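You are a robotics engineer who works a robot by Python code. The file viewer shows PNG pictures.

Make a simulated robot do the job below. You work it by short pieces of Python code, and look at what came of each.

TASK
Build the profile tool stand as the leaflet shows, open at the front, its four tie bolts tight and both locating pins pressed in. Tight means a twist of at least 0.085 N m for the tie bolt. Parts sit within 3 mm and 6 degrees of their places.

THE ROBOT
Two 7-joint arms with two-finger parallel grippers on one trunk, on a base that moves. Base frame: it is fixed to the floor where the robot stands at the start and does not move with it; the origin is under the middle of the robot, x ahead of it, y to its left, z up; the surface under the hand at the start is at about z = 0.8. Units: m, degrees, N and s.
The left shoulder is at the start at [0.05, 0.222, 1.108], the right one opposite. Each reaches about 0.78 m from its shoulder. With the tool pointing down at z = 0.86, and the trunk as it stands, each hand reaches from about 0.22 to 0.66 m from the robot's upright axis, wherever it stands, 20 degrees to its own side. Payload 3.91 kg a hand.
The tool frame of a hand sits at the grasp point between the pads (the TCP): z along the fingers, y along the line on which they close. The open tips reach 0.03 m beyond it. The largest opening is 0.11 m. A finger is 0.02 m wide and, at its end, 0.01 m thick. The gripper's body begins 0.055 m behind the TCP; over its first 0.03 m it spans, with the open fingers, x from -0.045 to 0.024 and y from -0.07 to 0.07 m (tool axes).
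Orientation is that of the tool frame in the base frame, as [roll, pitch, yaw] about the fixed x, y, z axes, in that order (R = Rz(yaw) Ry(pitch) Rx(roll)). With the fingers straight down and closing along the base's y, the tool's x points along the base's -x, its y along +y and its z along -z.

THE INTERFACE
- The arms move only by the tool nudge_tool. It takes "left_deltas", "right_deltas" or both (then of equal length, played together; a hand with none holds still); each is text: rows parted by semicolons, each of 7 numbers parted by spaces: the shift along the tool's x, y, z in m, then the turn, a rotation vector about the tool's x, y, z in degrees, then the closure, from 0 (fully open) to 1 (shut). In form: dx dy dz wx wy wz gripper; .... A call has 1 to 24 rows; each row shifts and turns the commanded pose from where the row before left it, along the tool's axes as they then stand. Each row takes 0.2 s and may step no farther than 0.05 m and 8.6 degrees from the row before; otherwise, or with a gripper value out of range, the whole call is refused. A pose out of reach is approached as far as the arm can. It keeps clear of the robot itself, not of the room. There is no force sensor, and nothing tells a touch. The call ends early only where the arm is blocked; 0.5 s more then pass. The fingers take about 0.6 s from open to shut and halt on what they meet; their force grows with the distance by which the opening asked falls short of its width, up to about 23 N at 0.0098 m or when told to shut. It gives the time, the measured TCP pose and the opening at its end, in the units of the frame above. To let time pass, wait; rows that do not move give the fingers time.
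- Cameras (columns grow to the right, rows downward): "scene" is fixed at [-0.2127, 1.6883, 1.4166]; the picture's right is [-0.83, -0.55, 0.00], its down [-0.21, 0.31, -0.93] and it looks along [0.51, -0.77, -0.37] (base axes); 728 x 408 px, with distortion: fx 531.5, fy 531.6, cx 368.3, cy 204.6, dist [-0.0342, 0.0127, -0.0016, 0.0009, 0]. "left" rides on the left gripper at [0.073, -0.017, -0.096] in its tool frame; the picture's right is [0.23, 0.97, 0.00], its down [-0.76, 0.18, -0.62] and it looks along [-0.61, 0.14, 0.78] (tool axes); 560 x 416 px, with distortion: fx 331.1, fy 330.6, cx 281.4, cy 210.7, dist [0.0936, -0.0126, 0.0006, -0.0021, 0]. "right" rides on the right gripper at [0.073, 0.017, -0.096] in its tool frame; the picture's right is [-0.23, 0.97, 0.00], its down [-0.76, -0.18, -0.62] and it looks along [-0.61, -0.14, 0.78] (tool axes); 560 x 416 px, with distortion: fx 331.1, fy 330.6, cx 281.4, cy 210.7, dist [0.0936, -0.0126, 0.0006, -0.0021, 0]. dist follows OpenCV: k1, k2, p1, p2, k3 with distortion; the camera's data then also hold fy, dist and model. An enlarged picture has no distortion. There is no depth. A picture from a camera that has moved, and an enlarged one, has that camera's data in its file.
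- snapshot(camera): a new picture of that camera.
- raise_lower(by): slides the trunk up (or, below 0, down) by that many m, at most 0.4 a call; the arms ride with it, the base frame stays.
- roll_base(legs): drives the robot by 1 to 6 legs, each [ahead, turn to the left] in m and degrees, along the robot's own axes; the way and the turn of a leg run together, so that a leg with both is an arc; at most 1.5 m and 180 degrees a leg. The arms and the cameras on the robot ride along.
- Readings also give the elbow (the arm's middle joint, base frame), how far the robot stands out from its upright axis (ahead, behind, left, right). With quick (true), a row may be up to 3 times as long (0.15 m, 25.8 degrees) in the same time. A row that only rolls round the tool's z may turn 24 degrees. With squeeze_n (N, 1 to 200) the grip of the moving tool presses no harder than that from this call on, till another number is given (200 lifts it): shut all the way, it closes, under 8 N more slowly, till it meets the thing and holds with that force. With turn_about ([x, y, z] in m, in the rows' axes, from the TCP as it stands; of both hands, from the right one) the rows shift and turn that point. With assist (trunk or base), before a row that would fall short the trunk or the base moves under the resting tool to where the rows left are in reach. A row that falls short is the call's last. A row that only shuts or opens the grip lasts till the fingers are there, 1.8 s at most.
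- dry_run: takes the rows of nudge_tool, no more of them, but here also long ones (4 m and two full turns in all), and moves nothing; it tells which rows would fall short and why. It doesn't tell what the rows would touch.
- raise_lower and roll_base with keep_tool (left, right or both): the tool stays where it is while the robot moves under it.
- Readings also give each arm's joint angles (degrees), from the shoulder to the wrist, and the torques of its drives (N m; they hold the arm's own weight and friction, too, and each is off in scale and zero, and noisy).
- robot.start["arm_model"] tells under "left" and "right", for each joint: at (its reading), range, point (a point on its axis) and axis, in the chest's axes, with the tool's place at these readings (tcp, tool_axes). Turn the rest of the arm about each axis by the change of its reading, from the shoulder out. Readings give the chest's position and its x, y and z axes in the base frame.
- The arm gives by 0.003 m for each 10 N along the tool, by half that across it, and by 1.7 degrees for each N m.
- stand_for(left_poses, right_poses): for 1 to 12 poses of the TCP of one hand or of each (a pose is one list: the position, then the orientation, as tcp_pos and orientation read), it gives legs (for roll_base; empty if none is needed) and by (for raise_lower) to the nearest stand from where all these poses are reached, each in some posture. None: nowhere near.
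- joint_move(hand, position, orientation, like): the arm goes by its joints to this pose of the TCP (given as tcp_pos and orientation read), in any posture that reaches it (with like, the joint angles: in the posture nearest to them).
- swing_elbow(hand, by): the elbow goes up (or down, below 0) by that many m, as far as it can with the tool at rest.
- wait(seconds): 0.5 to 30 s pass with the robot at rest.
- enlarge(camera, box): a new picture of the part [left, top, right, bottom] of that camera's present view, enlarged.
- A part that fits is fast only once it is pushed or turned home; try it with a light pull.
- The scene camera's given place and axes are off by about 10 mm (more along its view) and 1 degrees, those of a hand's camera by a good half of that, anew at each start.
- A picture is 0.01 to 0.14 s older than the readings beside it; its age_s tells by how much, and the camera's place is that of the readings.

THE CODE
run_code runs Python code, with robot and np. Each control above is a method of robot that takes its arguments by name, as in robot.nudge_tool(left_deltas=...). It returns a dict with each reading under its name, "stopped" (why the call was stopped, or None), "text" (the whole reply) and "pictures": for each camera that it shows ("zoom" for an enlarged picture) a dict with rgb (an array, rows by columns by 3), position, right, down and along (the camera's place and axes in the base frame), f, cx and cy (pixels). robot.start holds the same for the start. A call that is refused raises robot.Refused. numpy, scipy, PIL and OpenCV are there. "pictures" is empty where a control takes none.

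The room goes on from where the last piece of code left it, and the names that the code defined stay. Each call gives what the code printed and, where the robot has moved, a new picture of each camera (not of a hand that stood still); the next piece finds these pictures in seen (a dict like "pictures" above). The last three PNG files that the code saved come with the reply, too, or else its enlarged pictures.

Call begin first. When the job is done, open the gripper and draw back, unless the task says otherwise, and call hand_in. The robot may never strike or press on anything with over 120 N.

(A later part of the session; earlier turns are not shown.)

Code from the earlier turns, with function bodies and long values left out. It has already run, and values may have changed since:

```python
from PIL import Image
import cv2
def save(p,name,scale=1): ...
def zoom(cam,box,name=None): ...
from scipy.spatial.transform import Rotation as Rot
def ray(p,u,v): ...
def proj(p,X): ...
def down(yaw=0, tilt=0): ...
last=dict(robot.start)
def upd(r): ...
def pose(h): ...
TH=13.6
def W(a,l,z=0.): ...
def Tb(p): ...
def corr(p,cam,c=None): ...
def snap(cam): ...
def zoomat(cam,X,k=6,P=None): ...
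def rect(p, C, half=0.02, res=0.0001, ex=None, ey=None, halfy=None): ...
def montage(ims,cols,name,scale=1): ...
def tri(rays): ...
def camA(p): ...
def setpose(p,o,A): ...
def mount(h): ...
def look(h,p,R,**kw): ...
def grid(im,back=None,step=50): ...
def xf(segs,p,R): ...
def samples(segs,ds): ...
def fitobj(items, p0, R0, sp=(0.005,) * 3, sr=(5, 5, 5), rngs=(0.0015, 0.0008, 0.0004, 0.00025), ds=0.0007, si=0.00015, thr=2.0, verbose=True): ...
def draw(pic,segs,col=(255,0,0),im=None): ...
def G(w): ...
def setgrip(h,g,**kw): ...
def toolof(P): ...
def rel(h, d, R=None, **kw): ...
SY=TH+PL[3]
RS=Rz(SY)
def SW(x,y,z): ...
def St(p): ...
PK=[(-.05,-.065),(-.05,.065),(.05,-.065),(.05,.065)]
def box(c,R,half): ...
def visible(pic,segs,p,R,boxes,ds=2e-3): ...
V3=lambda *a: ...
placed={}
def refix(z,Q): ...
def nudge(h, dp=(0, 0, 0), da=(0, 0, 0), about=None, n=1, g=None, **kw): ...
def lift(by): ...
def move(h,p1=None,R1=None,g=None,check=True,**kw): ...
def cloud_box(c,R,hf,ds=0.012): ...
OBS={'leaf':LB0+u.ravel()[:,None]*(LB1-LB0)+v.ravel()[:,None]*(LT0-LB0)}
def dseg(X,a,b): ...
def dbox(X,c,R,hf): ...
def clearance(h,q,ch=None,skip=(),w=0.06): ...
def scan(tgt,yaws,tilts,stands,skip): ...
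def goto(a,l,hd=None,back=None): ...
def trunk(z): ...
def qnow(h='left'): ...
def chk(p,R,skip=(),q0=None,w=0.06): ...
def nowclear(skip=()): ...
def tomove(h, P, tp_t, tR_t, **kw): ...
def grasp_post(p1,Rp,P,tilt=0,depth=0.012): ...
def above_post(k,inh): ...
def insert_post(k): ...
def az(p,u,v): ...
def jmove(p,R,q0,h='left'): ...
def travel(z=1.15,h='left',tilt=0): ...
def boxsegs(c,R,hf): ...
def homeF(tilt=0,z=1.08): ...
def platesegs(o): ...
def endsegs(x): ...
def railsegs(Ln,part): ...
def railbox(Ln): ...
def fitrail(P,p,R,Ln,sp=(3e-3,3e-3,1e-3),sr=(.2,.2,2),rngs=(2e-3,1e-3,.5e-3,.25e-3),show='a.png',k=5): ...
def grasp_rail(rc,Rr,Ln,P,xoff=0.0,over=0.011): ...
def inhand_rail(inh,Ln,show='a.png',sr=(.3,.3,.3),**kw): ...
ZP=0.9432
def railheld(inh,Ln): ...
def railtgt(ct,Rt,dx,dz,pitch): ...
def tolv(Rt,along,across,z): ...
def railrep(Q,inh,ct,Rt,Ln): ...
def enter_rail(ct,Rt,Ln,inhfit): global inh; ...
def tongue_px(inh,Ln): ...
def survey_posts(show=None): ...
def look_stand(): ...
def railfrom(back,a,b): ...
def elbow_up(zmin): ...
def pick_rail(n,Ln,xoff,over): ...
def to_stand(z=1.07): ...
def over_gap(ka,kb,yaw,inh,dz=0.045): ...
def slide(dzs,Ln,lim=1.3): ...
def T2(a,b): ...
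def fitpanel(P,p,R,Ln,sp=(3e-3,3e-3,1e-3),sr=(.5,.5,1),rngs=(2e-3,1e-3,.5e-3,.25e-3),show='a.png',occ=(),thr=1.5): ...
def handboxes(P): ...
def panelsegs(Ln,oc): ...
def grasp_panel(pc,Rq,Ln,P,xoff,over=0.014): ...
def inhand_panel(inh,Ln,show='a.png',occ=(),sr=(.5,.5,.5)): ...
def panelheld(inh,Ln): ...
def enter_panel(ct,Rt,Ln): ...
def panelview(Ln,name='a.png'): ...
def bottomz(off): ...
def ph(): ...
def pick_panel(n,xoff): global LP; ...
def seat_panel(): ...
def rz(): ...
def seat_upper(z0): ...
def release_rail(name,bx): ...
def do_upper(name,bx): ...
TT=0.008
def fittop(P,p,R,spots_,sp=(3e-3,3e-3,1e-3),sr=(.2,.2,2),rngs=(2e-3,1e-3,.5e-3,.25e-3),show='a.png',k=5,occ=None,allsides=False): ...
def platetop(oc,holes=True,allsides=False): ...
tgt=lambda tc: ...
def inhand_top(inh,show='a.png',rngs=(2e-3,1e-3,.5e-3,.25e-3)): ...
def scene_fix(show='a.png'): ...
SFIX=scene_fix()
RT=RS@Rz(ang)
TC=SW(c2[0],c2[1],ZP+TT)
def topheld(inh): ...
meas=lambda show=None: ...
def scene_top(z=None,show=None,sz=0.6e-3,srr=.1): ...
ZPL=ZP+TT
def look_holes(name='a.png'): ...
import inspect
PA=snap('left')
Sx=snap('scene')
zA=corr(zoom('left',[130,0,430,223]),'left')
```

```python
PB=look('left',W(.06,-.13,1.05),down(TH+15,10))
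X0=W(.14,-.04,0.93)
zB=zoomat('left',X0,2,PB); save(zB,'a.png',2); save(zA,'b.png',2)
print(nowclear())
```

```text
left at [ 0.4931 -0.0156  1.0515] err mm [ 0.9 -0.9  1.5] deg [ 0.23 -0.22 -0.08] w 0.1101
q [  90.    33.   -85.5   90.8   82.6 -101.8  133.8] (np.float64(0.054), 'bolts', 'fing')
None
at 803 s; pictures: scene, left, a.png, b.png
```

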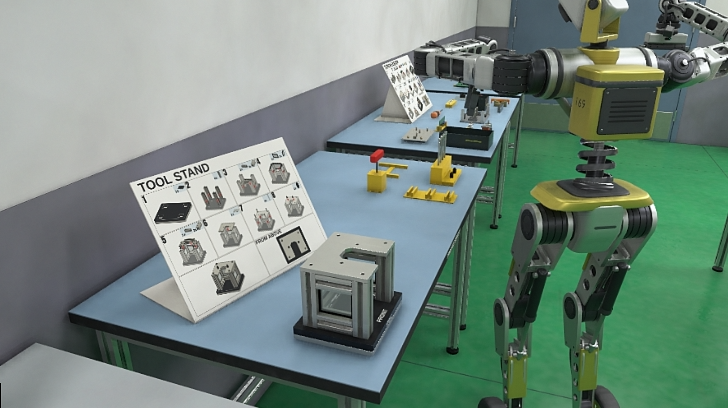

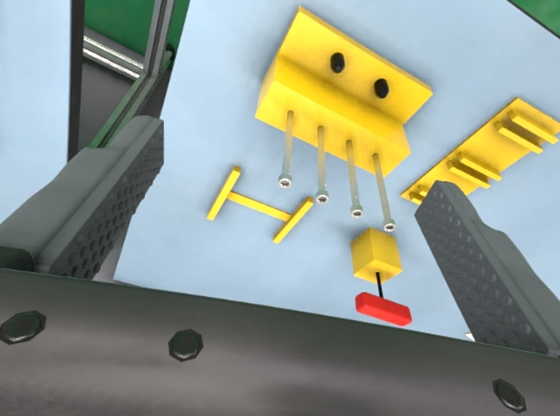

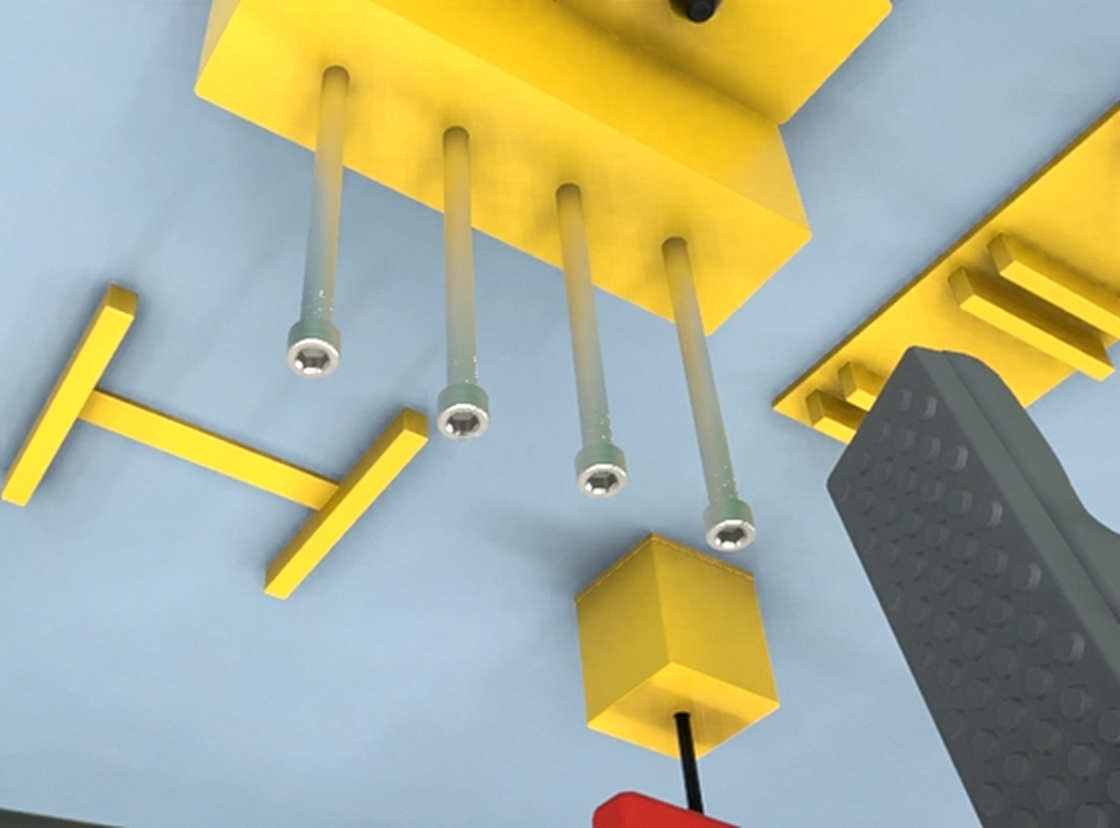

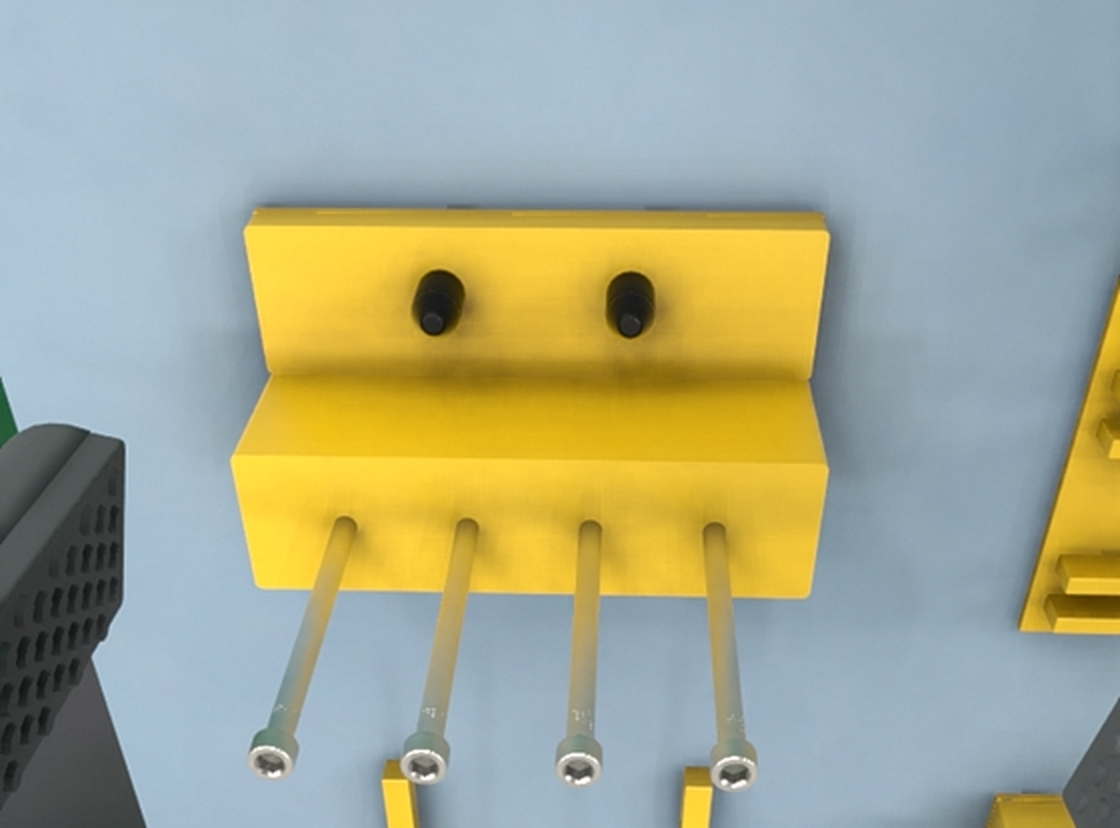

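```python
hA=[(271,763),(424,767),(579,769),(735,773)]; hB=[(313,359),(462,421),(602,481),(730,535)]
fA=[(345,527),(467,529),(591,531),(714,533)]; fB=[(336,76),(456,137),(568,194),(675,247)]
def t2(a,b): return tri([ray(zA,(a[0]-.5)/2,(a[1]-.5)/2),ray(zB,(b[0]-.5)/2,(b[1]-.5)/2)])
BH=[];BF=[]
for i in range(4):
    X,e=t2(hA[i],hB[i]); Y,e2=t2(fA[i],fB[i]); BH.append(X); BF.append(Y); print(Tb(X).round(4),e.round(2),Tb(Y).round(4),e2.round(2))
print('pin',*[Tb(x).round(4) if i==0 else x for i,x in enumerate(t2((630,325),(700,9)))])
for c in [((232,457),(195,93))]: pass
for a,b in [((828,466),(810,236)),((810,597),(708,336)),((256,587),(195,93)),((810,378),(780,124))]:
    X,e=t2(a,b); print(Tb(X).round(4),e.round(2))
ims=[]
for i in (0,3):
    z=zoomat('left',BH[i]-[0,0,0.006],6,PB); ims.append(z['rgb'])
    z=zoomat('left',BF[i],6,PB); ims.append(z['rgb'])
montage(ims,2,'a.png')
```

```text
[ 0.1345 -0.1033  0.9533] [0.3 0.3] [ 0.1341 -0.1034  0.8612] [0.74 0.74]
[ 0.1344 -0.0714  0.9533] [0.41 0.41] [ 0.1338 -0.0714  0.8618] [0.58 0.58]
[ 0.1337 -0.0394  0.9539] [0.13 0.13] [ 0.134  -0.0392  0.8615] [0.44 0.44]
[ 0.1336 -0.0076  0.9539] [0.16 0.16] [ 0.1332 -0.0076  0.8626] [0.43 0.43]
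pin [ 0.0907 -0.0306  0.8346] [0.4816 0.4816]
[0.1146 0.0191 0.8612] [0.22 0.22]
[0.1529 0.0196 0.8617] [0.48 0.48]
[ 0.1532 -0.1298  0.862 ] [0.41 0.41]
[0.1136 0.0193 0.8145] [0.27 0.27]
at 803 s; pictures: a.png
```

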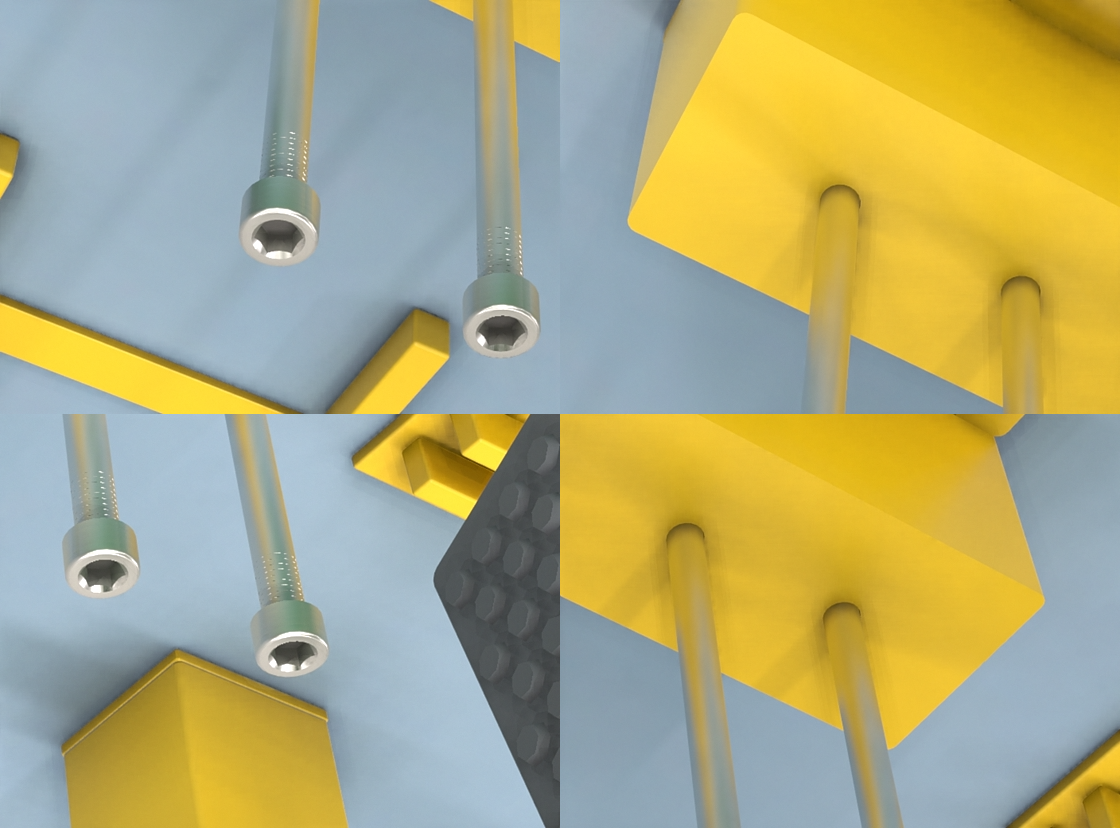

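```python
BX=[W(0.134,-0.1033+0.032*i,0.9536) for i in range(4)]
print(last['trunk travel left (down, up)'],last['chest position'])
setgrip('left',G(0.024))
Rb=down(TH,0)
chk(BX[3]+[0,0,0.045],Rb)
move('left',W(.09,-.04,1.04),Rb)
move('left',BX[3]+[0,0,0.05],Rb)
def cylsegs(oc,z0,z1,r,n=8):
    d=np.hypot(oc[0],oc[1]); ph=np.arctan2(oc[1],oc[0]); al=np.arccos(r/d); S=[]
    for s in(-1,1):
        x,y=r*np.cos(ph+s*al),r*np.sin(ph+s*al); zz=np.linspace(z0,z1,n+1)
        S+=[(V3(x,y,zz[i]),V3(x,y,zz[i+1])) for i in range(n)]
    return S
def arcsegs(oc,z,r,a0,a1,n=12):
    ph=np.arctan2(oc[1],oc[0]); t=ph+np.radians(np.linspace(a0,a1,n+1)); P=np.stack([r*np.cos(t),r*np.sin(t),z+0*t],1)
    return [(P[i],P[i+1]) for i in range(n)]
HH=0.006
def headsegs(oc): return arcsegs(oc,-0.0004,0.005,95,265)+arcsegs(oc,-HH,0.005,-85,85)+cylsegs(oc,-0.0008,-HH+.0003,0.005,1)
P=snap('left'); z=zoomat('left',BX[3]-[0,0,0.005],6,P)
oc=P['position']-BX[3]
sg=headsegs(oc)+cylsegs(oc,-0.02,-0.03,0.003,2)
montage([z['rgb'],draw(z,xf(sg,BX[3],np.eye(3)))],2,'a.png')
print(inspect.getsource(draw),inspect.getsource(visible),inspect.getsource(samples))
```

```text
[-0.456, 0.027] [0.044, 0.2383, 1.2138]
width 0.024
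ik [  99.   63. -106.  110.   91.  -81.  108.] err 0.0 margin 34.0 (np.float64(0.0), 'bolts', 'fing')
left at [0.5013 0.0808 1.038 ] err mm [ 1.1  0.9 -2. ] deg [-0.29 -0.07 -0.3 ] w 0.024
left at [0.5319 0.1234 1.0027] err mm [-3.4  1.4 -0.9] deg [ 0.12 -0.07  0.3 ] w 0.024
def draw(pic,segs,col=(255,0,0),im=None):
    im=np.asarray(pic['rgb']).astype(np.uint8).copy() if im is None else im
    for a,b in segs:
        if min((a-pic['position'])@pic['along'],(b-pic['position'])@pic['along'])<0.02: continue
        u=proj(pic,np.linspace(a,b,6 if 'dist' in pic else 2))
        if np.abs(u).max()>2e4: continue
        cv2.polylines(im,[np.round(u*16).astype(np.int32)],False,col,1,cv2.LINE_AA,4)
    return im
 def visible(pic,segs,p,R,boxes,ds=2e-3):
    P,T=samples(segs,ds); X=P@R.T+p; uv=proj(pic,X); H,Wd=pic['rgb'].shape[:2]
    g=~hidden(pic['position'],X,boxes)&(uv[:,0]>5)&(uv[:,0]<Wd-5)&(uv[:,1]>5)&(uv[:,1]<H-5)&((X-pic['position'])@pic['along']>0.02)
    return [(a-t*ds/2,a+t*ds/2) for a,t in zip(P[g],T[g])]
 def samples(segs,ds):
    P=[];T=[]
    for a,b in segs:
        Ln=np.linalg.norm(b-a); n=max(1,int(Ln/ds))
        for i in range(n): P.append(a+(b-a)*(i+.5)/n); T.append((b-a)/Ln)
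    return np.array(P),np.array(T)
at 806 s; pictures: scene, left, a.png
```

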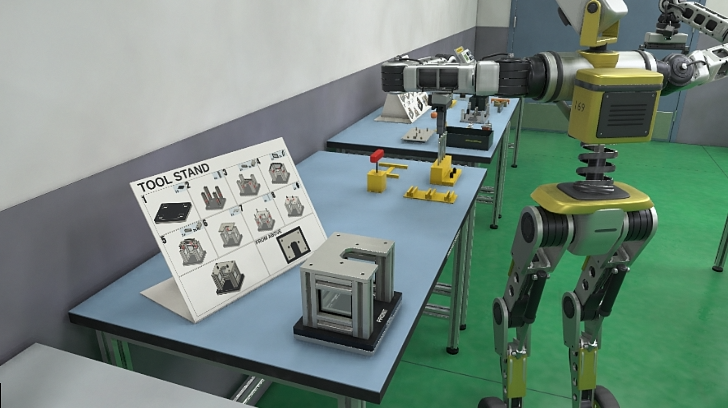

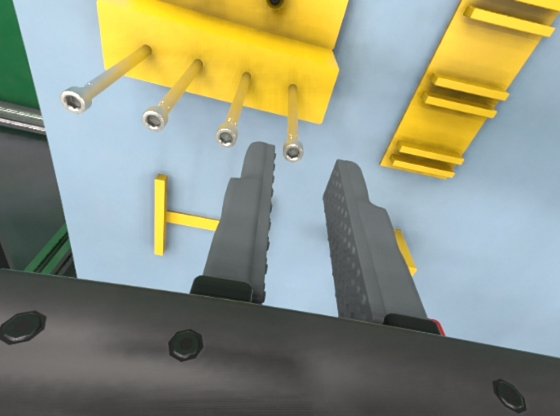

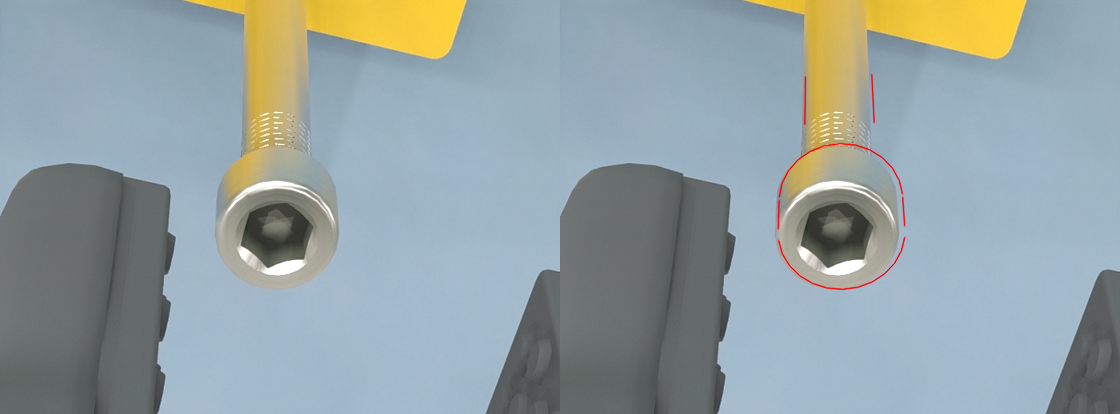

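```python
def headfit(X,P=None,show=None,sz=0.02e-3,rngs=(2e-3,1e-3,.5e-3,.25e-3),verbose=False):
    P=snap('left') if P is None else P
    z=zoomat('left',X-[0,0,0.003],6,P)
    if 'fix' in P: z=refix(z,P)
    sg=visible(z,headsegs(P['position']-X),X,np.eye(3),handboxes(P),0.6e-3)
    p,R=fitobj([(z,sg)],X,np.eye(3),sp=(3e-3,3e-3,sz),sr=(.01,.01,.01),rngs=rngs,ds=0.5e-3,verbose=verbose)
    if show: Image.fromarray(draw(z,xf(sg,p,R))).save(show)
    return p,P
def intool(P,X): tp,tR=toolof(P); return tR.T@(X-tp)
def center_on(meas,Rt,tgt=(0,-0.0003),tol=0.4,n=12,gain=0.6,atol=0.45):
    # bring the tool's z axis over the point that meas() gives
    for i in range(n):
        X,P=meas(); tp,tR=toolof(P); dz=(Rt.T@(X-tp))[2]
        e=(X-Rt@[tgt[0],tgt[1],dz])-tp; a=np.degrees(Rot.from_matrix(Rt@tR.T).as_rotvec())
        if np.abs(Rt.T@e).max()<tol/1000 and np.abs(a).max()<atol: break
        assert np.abs(e).max()<0.008,e
        d=np.sign(e)*np.maximum(np.abs(e)*gain,np.abs(e)-0.0005)
        nudge('left',d,a*np.where(np.abs(a)>atol*.6,0.7,0))
    print('centre',i,(Rt.T@e*1000).round(2),a.round(2),'dz',round(dz*1000,1)); return X,P,dz
upd(robot.raise_lower(by=-0.06,keep_tool='left')); print(last['chest position'],pose('left')[0]-BX[3],qnow())
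X,P,dz=center_on(lambda: headfit(BX[3],show='a.png'),Rb); print(Tb(X))
```

```text
[0.044, 0.2382, 1.1479] [-0.0028  0.0011  0.0509] [ 88.8  63.6 -79.7 109.5  92.5 -99.  108.5]
centre 11 [-1.07 -0.35  0.  ] [-0.05  0.13  0.07] dz 49.1
[ 0.134  -0.0081  0.9536]
at 814 s; pictures: scene, right, a.png
```

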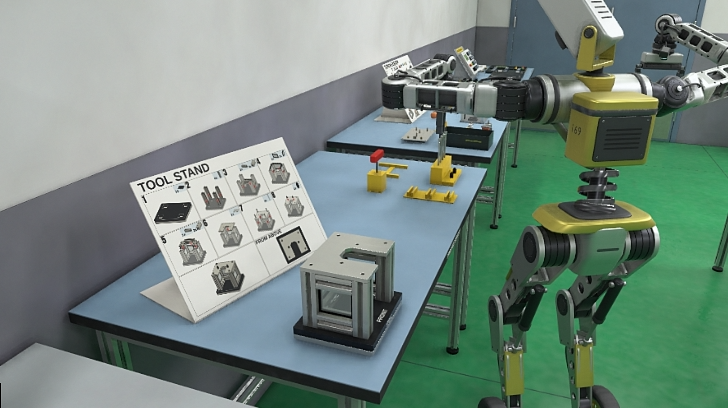

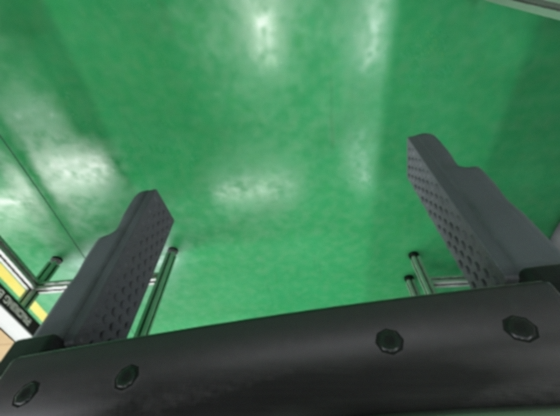

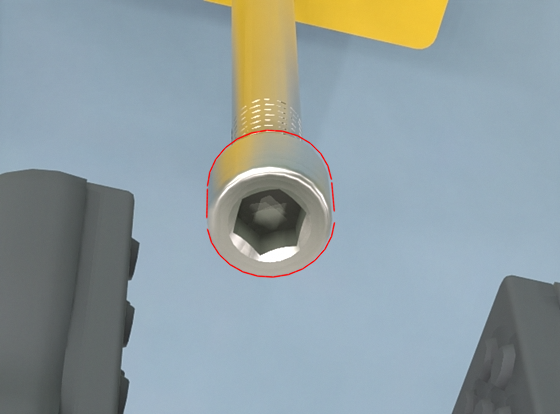

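```python
X,P=headfit(BX[3]); print(intool(P,X)*1000)
lift(-(intool(P,X)[2]-0.020))
X,P=headfit(BX[3],show='a.png'); print(intool(P,X)*1000, Tb(X))
```

```text
[-0.8873 -0.9895 49.1025]
[-1.7431 -1.1643 22.4226] [ 0.1361 -0.0091  0.9536]
at 815 s; pictures: scene, right, left, a.png
```

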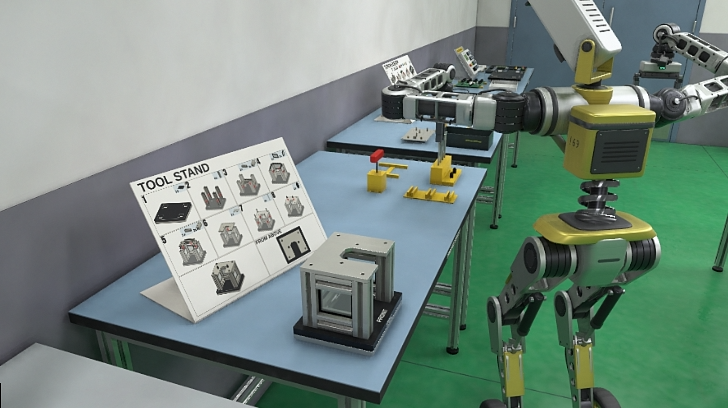

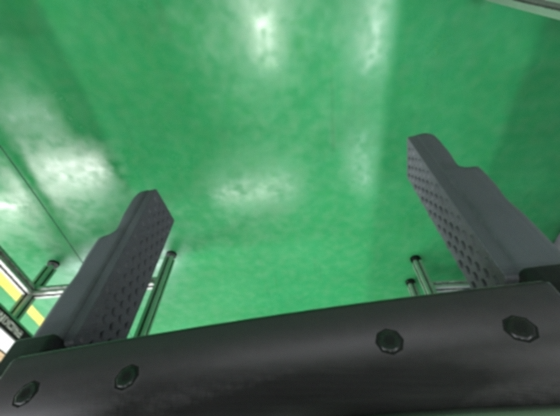

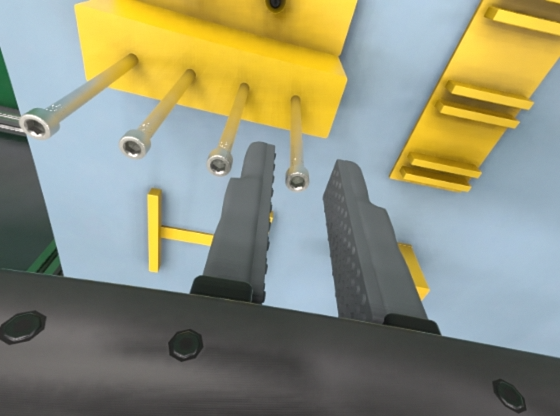

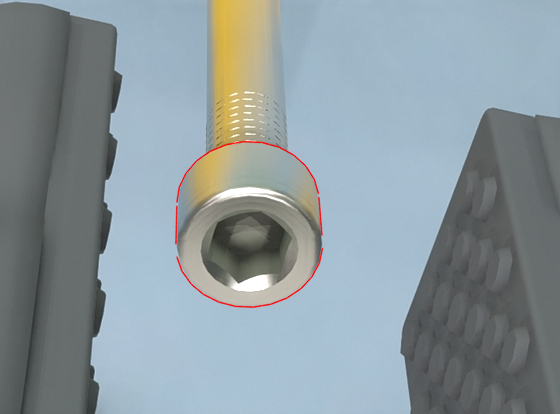

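```python
nudge('left',Rb@[-0.0003,-0.0006,0])
X,P=headfit(X); print(intool(P,X)*1000, Tb(X))
setgrip('left',G(0.014)); setgrip('left',1.0,squeeze_n=200)
P=snap('left'); z1=zoomat('left',X,4,P)
print(last['chest position'],last['trunk travel left (down, up)'])
lift(0.02)
P=snap('left'); tp,tR=toolof(P); z2=zoomat('left',tp+tR@[0,0,0.02],4,P)
montage([z1['rgb'],z2['rgb']],2,'a.png'); print(last['left_width'])
```

```text
[-0.0306 -1.5068 20.5551] [ 0.1334 -0.009   0.9536]
width 0.014
width 0.0085
[0.0422, 0.2383, 1.1163] [-0.358, 0.124]
0.0085
at 817 s; pictures: scene, right, left, a.png
```

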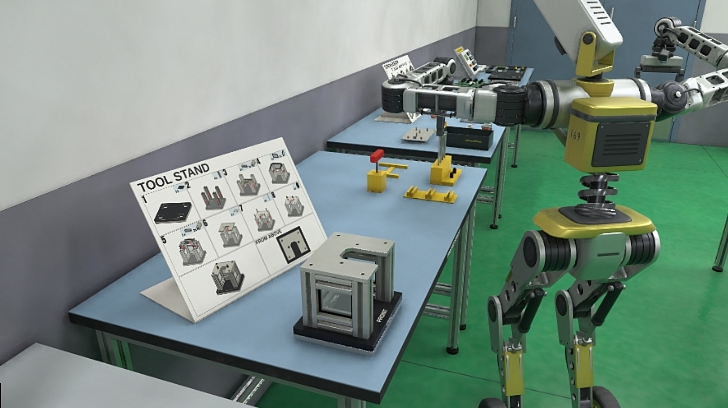

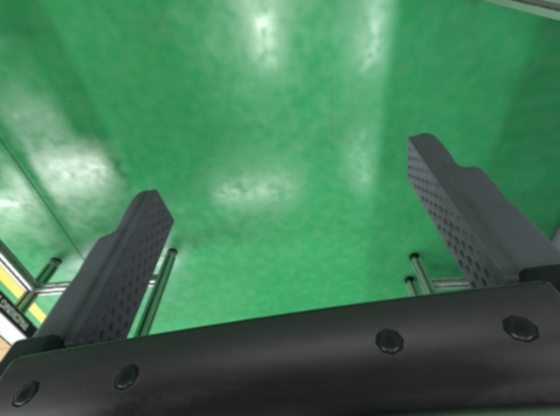

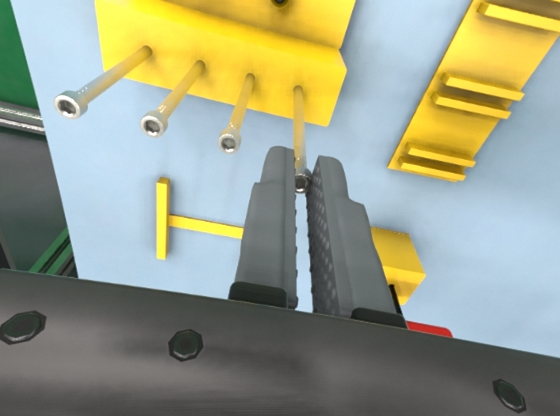

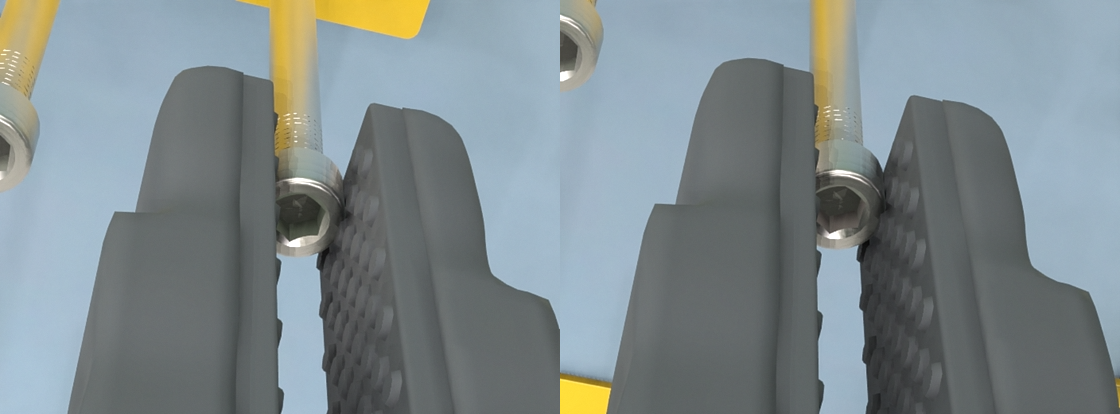

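```python
lift(0.05); lift(0.05); print(last['left_width'],pose('left')[0])
rel('left',[0,0,0.06])
P=snap('left'); tp,tR=toolof(P); T=tp+tR@[0,0,0.02+0.148]
z1=zoomat('left',T,6,P); Sx=snap('scene'); z2=zoomat('scene',T+[0,0,0.06],3,Sx); z3=zoomat('scene',T,6,Sx)
montage([z1['rgb'],z2['rgb'],z3['rgb']],2,'a.png'); print(Tb(T))
```

```text
0.0085 [0.5359 0.1219 1.0943]
left at [0.5354 0.121  1.1555] err mm [-0.5 -0.9  1.2] deg [0.46 0.21 0.  ] w 0.0085
[ 0.1338 -0.0084  0.9869]
at 821 s; pictures: scene, right, left, a.png
```

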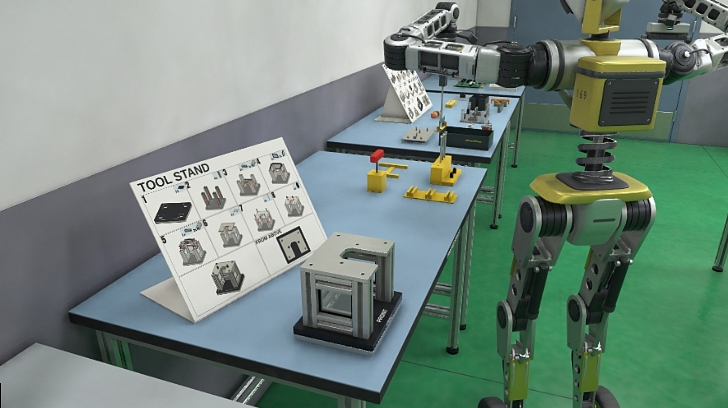

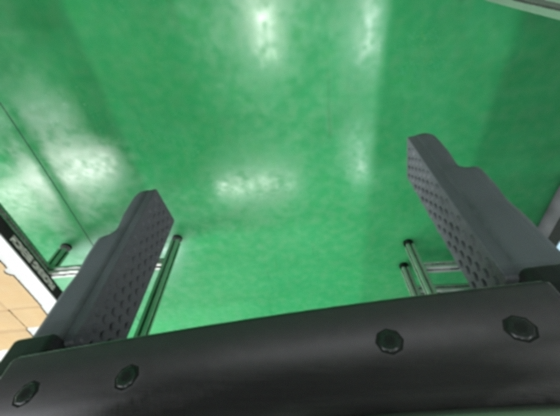

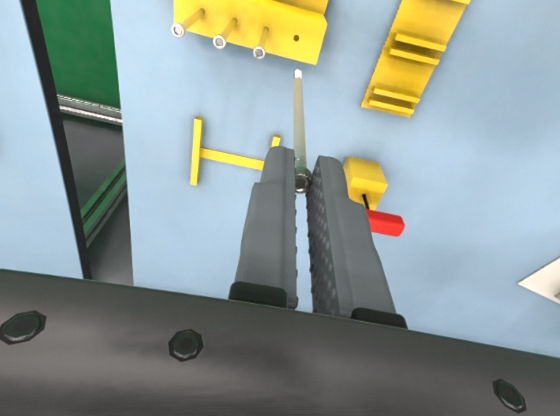

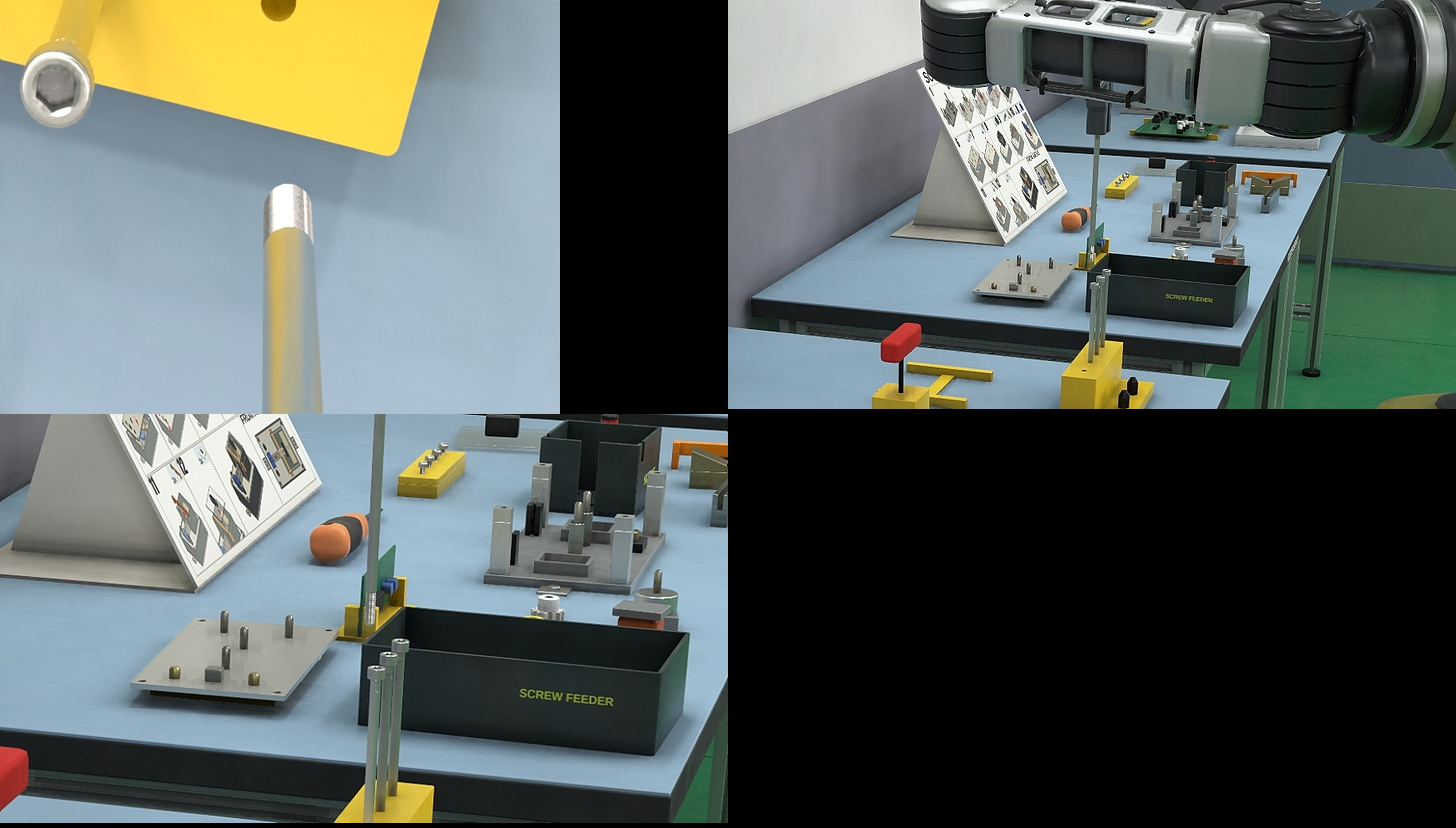

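```python
lift(0.02)
to_stand(1.175); print(Tb(pose('left')[0]),qnow(),last['chest position'],last['left_elbow'],last['left_width'])
for k in (3,0,2,1):
    chk(SW(*PK[k],ZPL+0.175),down(SY,0))
```

```text
base [-0.3171  0.2212] hd -85.8 reading [0.0428, 0.241, -72.2]
base [-0.3425  0.5673] hd -85.6 reading [-0.0625, 0.5652, -72.0]
base [-0.3419  0.5654] hd -0.1 reading [-0.0599, 0.57, 13.5]
[0.0791 0.8124 1.1754] [  98.4   54.5  -77.3  104.5  100.  -107.4   52.3] [-0.0619, 0.5667, 1.243] [0.0614, 1.0639, 1.2752] 0.0085
ik [ 112.   53. -110.   79.  103.  -90.   24.] err 0.0 margin 25.0 (np.float64(0.143), 'stand', 'fing')
ik [ 119.   52. -112.  112.  107.  -86.   56.] err 0.0 margin 29.0 (np.float64(0.143), 'stand', 'fing')
ik [ 112.   39. -110.   84.  108.  -86.   42.] err 0.0 margin 29.0 (np.float64(0.143), 'stand', 'fing')
ik [ 122.   70. -115.  106.  102.  -93.   35.] err 0.0 margin 22.0 (np.float64(0.143), 'stand', 'fing')
at 832 s; pictures: scene, right, left
```

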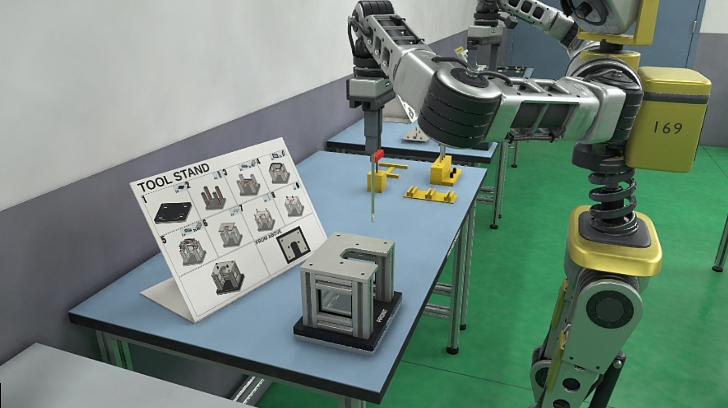

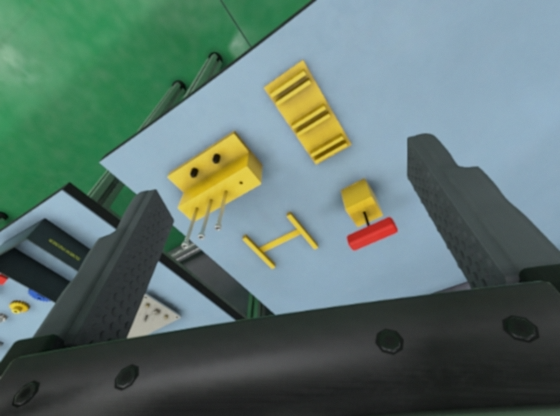

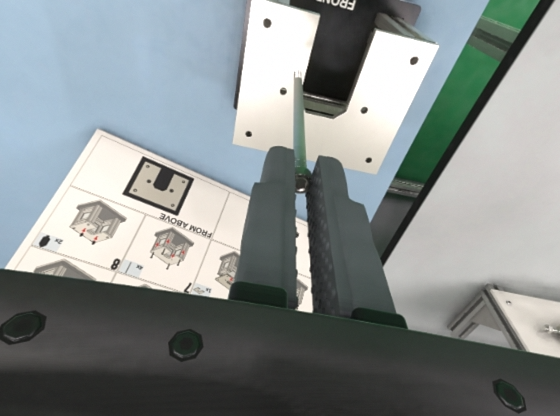

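```python
RY=down(SY,0)
move('left',SW(-0.02,0.0,ZPL+0.185),RY)
P=snap('left'); tp,tR=toolof(P); T=tp+tR@[0,0,0.168]
z1=zoomat('left',T,6,P); Sx=refix(snap('scene'),SFIX); z3=refix(zoomat('scene',T,6,Sx),SFIX)
montage([z1['rgb'],z3['rgb']],2,'a.png'); print(St(T))
z=zoom('scene',[150,205,290,285]); save(z,'b.png',1.6)
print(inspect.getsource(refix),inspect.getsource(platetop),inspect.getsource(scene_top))
```

```text
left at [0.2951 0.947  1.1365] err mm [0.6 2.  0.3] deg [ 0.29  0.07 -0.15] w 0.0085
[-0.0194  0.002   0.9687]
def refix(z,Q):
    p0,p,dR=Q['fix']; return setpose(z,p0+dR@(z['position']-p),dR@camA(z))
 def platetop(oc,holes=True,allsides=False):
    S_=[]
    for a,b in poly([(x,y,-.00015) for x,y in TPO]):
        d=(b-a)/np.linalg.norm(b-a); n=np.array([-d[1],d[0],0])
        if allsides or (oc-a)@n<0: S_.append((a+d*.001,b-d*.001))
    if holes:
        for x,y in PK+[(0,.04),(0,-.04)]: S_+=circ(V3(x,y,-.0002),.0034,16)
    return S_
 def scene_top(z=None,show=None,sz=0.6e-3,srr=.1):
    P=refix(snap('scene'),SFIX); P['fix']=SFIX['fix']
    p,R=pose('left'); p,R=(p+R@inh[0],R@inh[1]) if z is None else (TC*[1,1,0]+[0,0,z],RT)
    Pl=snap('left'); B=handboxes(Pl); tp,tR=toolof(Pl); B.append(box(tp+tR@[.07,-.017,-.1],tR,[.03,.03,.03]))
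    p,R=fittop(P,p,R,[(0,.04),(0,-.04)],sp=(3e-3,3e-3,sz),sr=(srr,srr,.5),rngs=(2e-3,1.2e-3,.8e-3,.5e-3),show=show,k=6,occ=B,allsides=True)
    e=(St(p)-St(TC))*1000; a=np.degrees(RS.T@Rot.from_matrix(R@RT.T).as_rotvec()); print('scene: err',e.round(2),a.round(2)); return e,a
at 834 s; pictures: scene, left, a.png, b.png
```

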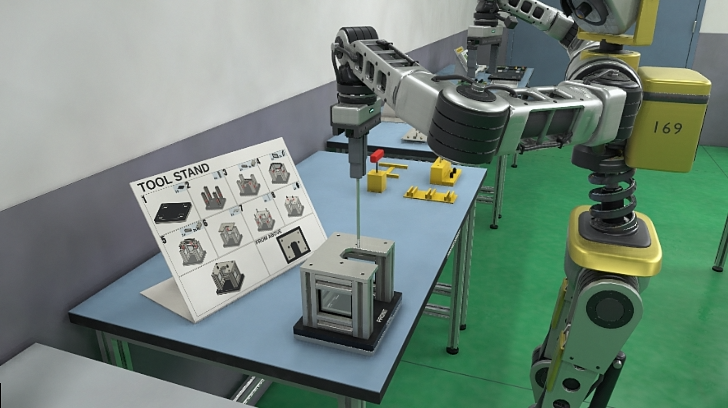

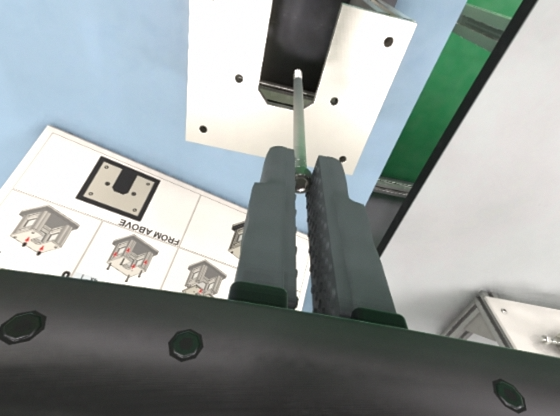

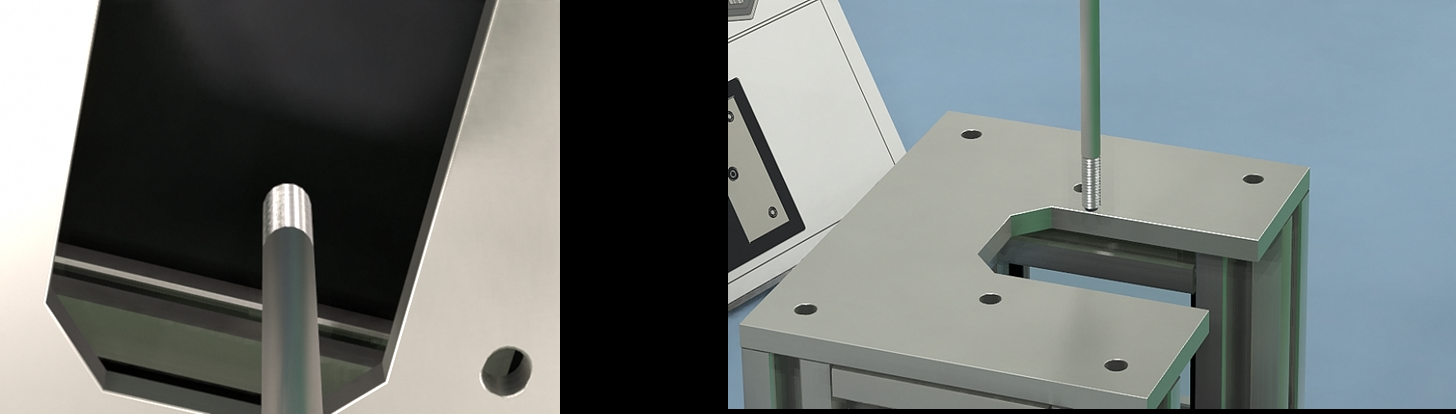

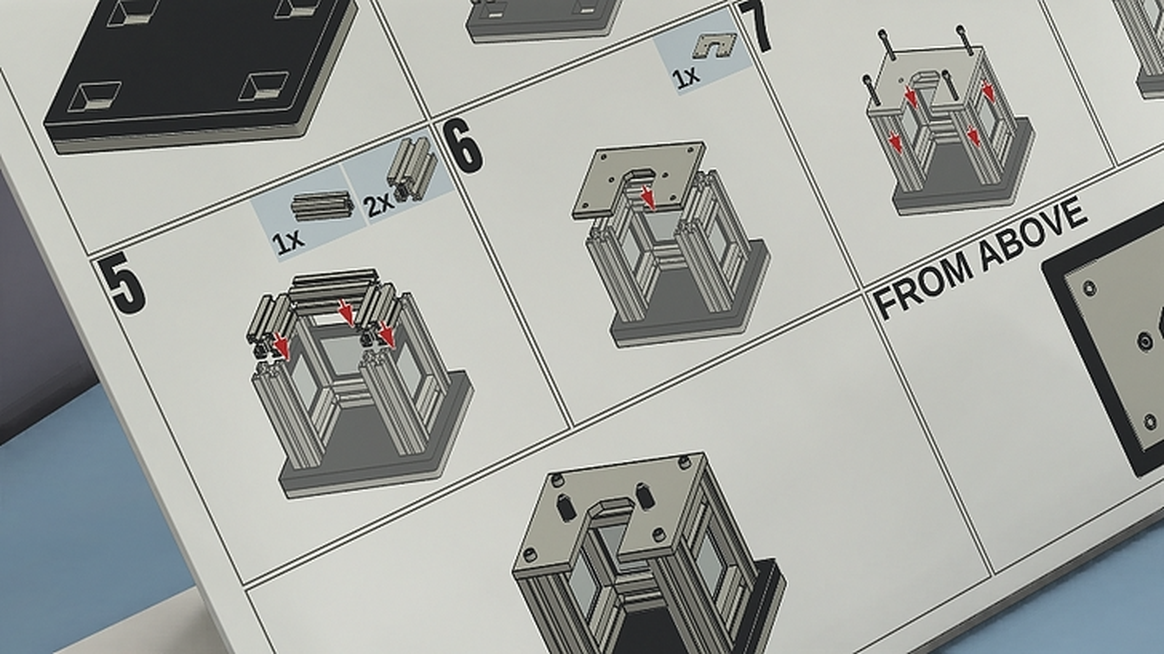

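```python
PLp,PLR=TC*[1,1,0]+[0,0,ZPL],RT.copy()
Ps=refix(snap('scene'),SFIX); Ps['fix']=SFIX['fix']
PLp,PLR=fittop(Ps,PLp,PLR,[(0,.04),(0,-.04)],sp=(3e-3,3e-3,.02e-3),sr=(.01,.01,.5),rngs=(2e-3,1.2e-3,.8e-3,.5e-3),show=None,k=6,occ=[],allsides=True)
print((St(PLp)-St(TC))*1000,np.degrees(RS.T@Rot.from_matrix(PLR@RT.T).as_rotvec()))
def PW(x,y,z=0): return PLp+PLR@V3(x,y,z)
def Pl_(X): return PLR.T@(X-PLp)
def vplate(spots=None,held=(),P=None,show=None,k=4,verbose=False,sp=.9e-3,sr=.12,skip=()):
    P=snap('left') if P is None else P; tp,tR=toolof(P)
    B=handboxes(P)+[box(tp+tR@c,tR@R,hf) for c,R,hf in held]+[box(PW(x,y,h/2),PLR,[r,r,h/2]) for x,y,r,h in ONTOP.values()]
    oc=Pl_(P['position']); items=[]
    S_=platetop(oc)
    for c_ in (PK if spots is None else spots):
        u,v=proj(P,PW(*c_))[0]
        if not(-20<u<580 and -20<v<330): continue
        z=zoomat('left',PW(*c_),k,P); sg=visible(z,S_,PLp,PLR,B,1.2e-3)
        if len(sg)>3: items.append((z,sg))
    p,R=fitobj(items,PLp,PLR,sp=(sp,)*3,sr=(sr,)*3,rngs=(2e-3,1e-3,.5e-3,.25e-3),ds=1.1e-3,si=0.25e-3,verbose=verbose)
    if show: montage([draw(z,xf(sg,p,R)) for z,sg in items],2,show)
    dR=PLR@R.T; Q=setpose(P,PLp+dR@(P['position']-p),dR@camA(P)); Q['fix']=(PLp,p,dR); return Q
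ONTOP={}
HELDB=[(V3(0,0,0.095),np.eye(3),[.005,.005,.078])]
Q=vplate(held=HELDB,show='a.png',verbose=True)
im=z3['rgb'][140:230,320:410]; Image.fromarray(cv2.resize(im,None,fx=8,fy=8,interpolation=cv2.INTER_CUBIC)).save('b.png')
```

```text
fit: n 1331 / 1342 med|e| mm 0.054 in0.1: 0.78 moved [ 0.21 -0.33  0.03] [-0.01 -0.02  0.02]
[ 0.1267 -0.3662  0.034 ] [-0.0133 -0.021   0.0168]
fit: n 340 / 343 med|e| mm 0.014 in0.1: 0.87 moved [ 0.04  0.04 -0.95] [-0.03 -0.03  0.09]
at 834 s; pictures: a.png, b.png
```

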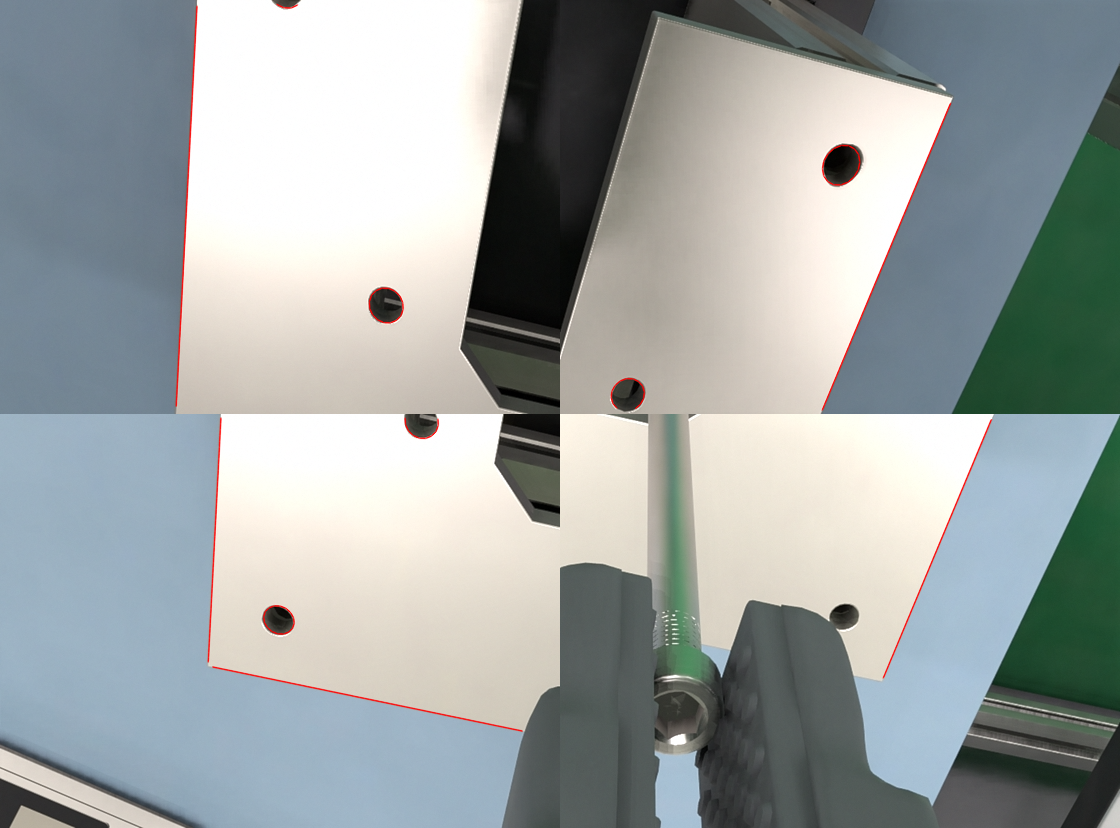

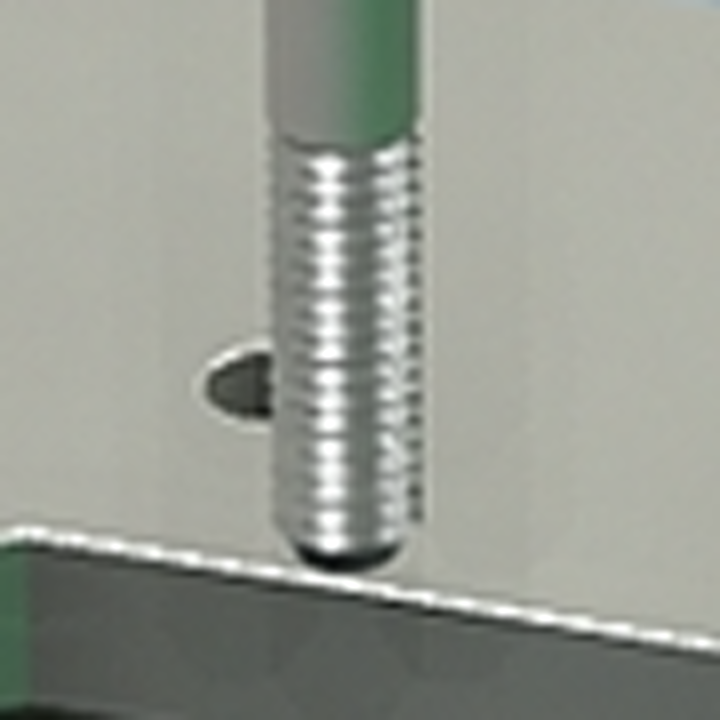

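```python
RB=0.00292
def boltfit(Q,T0,R0,show=None,scene=True):
    items=[]; oc=R0.T@(Q['position']-T0)
    z=refix(zoomat('left',T0+R0@[0,0,0.02],6,Q),Q)
    items.append((z,visible(z,cylsegs(oc,0.018,0.075,RB)+cylsegs(oc,0.001,0.015,RB,2)+arcsegs(oc,0,RB,-80,80)*3,T0,R0,[],0.7e-3)))
    z=refix(zoomat('left',T0+R0@[0,0,0.11],6,Q),Q)
    items.append((z,visible(z,cylsegs(oc,0.06,0.125,RB),T0,R0,handboxes(Q),1.5e-3)))
    if scene:
        Ps=refix(snap('scene'),SFIX); oc=R0.T@(Ps['position']-T0)
        z=refix(zoomat('scene',T0+R0@[0,0,0.05],6,Ps),SFIX)
        items.append((z,visible(z,cylsegs(oc,0.018,0.125,RB),T0,R0,[],1.5e-3)))
    p,R=fitobj(items,T0,R0,sp=(3e-3,3e-3,3e-3),sr=(1.5,1.5,.01),rngs=(2e-3,1.2e-3,.6e-3,.4e-3),ds=0.7e-3)
    if show: montage([draw(z,xf(sg,p,R)) for z,sg in items],2,show)
    return p,R
o,d=ray(refix(z1,Q),287,205); o2,d2=ray(z3,1091-728,207); T0,e=tri([(o,d),(o2,d2)]); print(Pl_(T0)*1000,e)
tp,tR=toolof(Q); ax=(tp+tR@[0,-.0003,0.02]-T0); ax/=np.linalg.norm(ax)
def frame_z(ax,ref=None):
    x=(RS[:,0] if ref is None else ref); x=x-ax*(x@ax); x/=np.linalg.norm(x); return np.stack([x,np.cross(ax,x),ax],1)
p,R=boltfit(Q,T0,frame_z(ax),'a.png'); print(Pl_(p)*1000,np.degrees(PLR.T@R[:,2]))
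inh=(tR.T@(p-tp),tR.T@R); print(inh[0]*1000,(inh[0]+inh[1][:,2]*0.148)*1000)
```

```text
[-19.255    3.4311  16.9825] [0.0809 0.0809]
fit: n 596 / 598 med|e| mm 0.060 in0.1: 0.85 moved [ 0.15 -0.01  0.12] [-0.2   0.37 -0.  ]
[-19.1152   3.3904  17.1028] [ 0.3465 -0.6397 57.2912]
[ -0.5657   0.9274 169.3733] [-1.1976 -0.056  21.3779]
at 834 s; pictures: a.png
```

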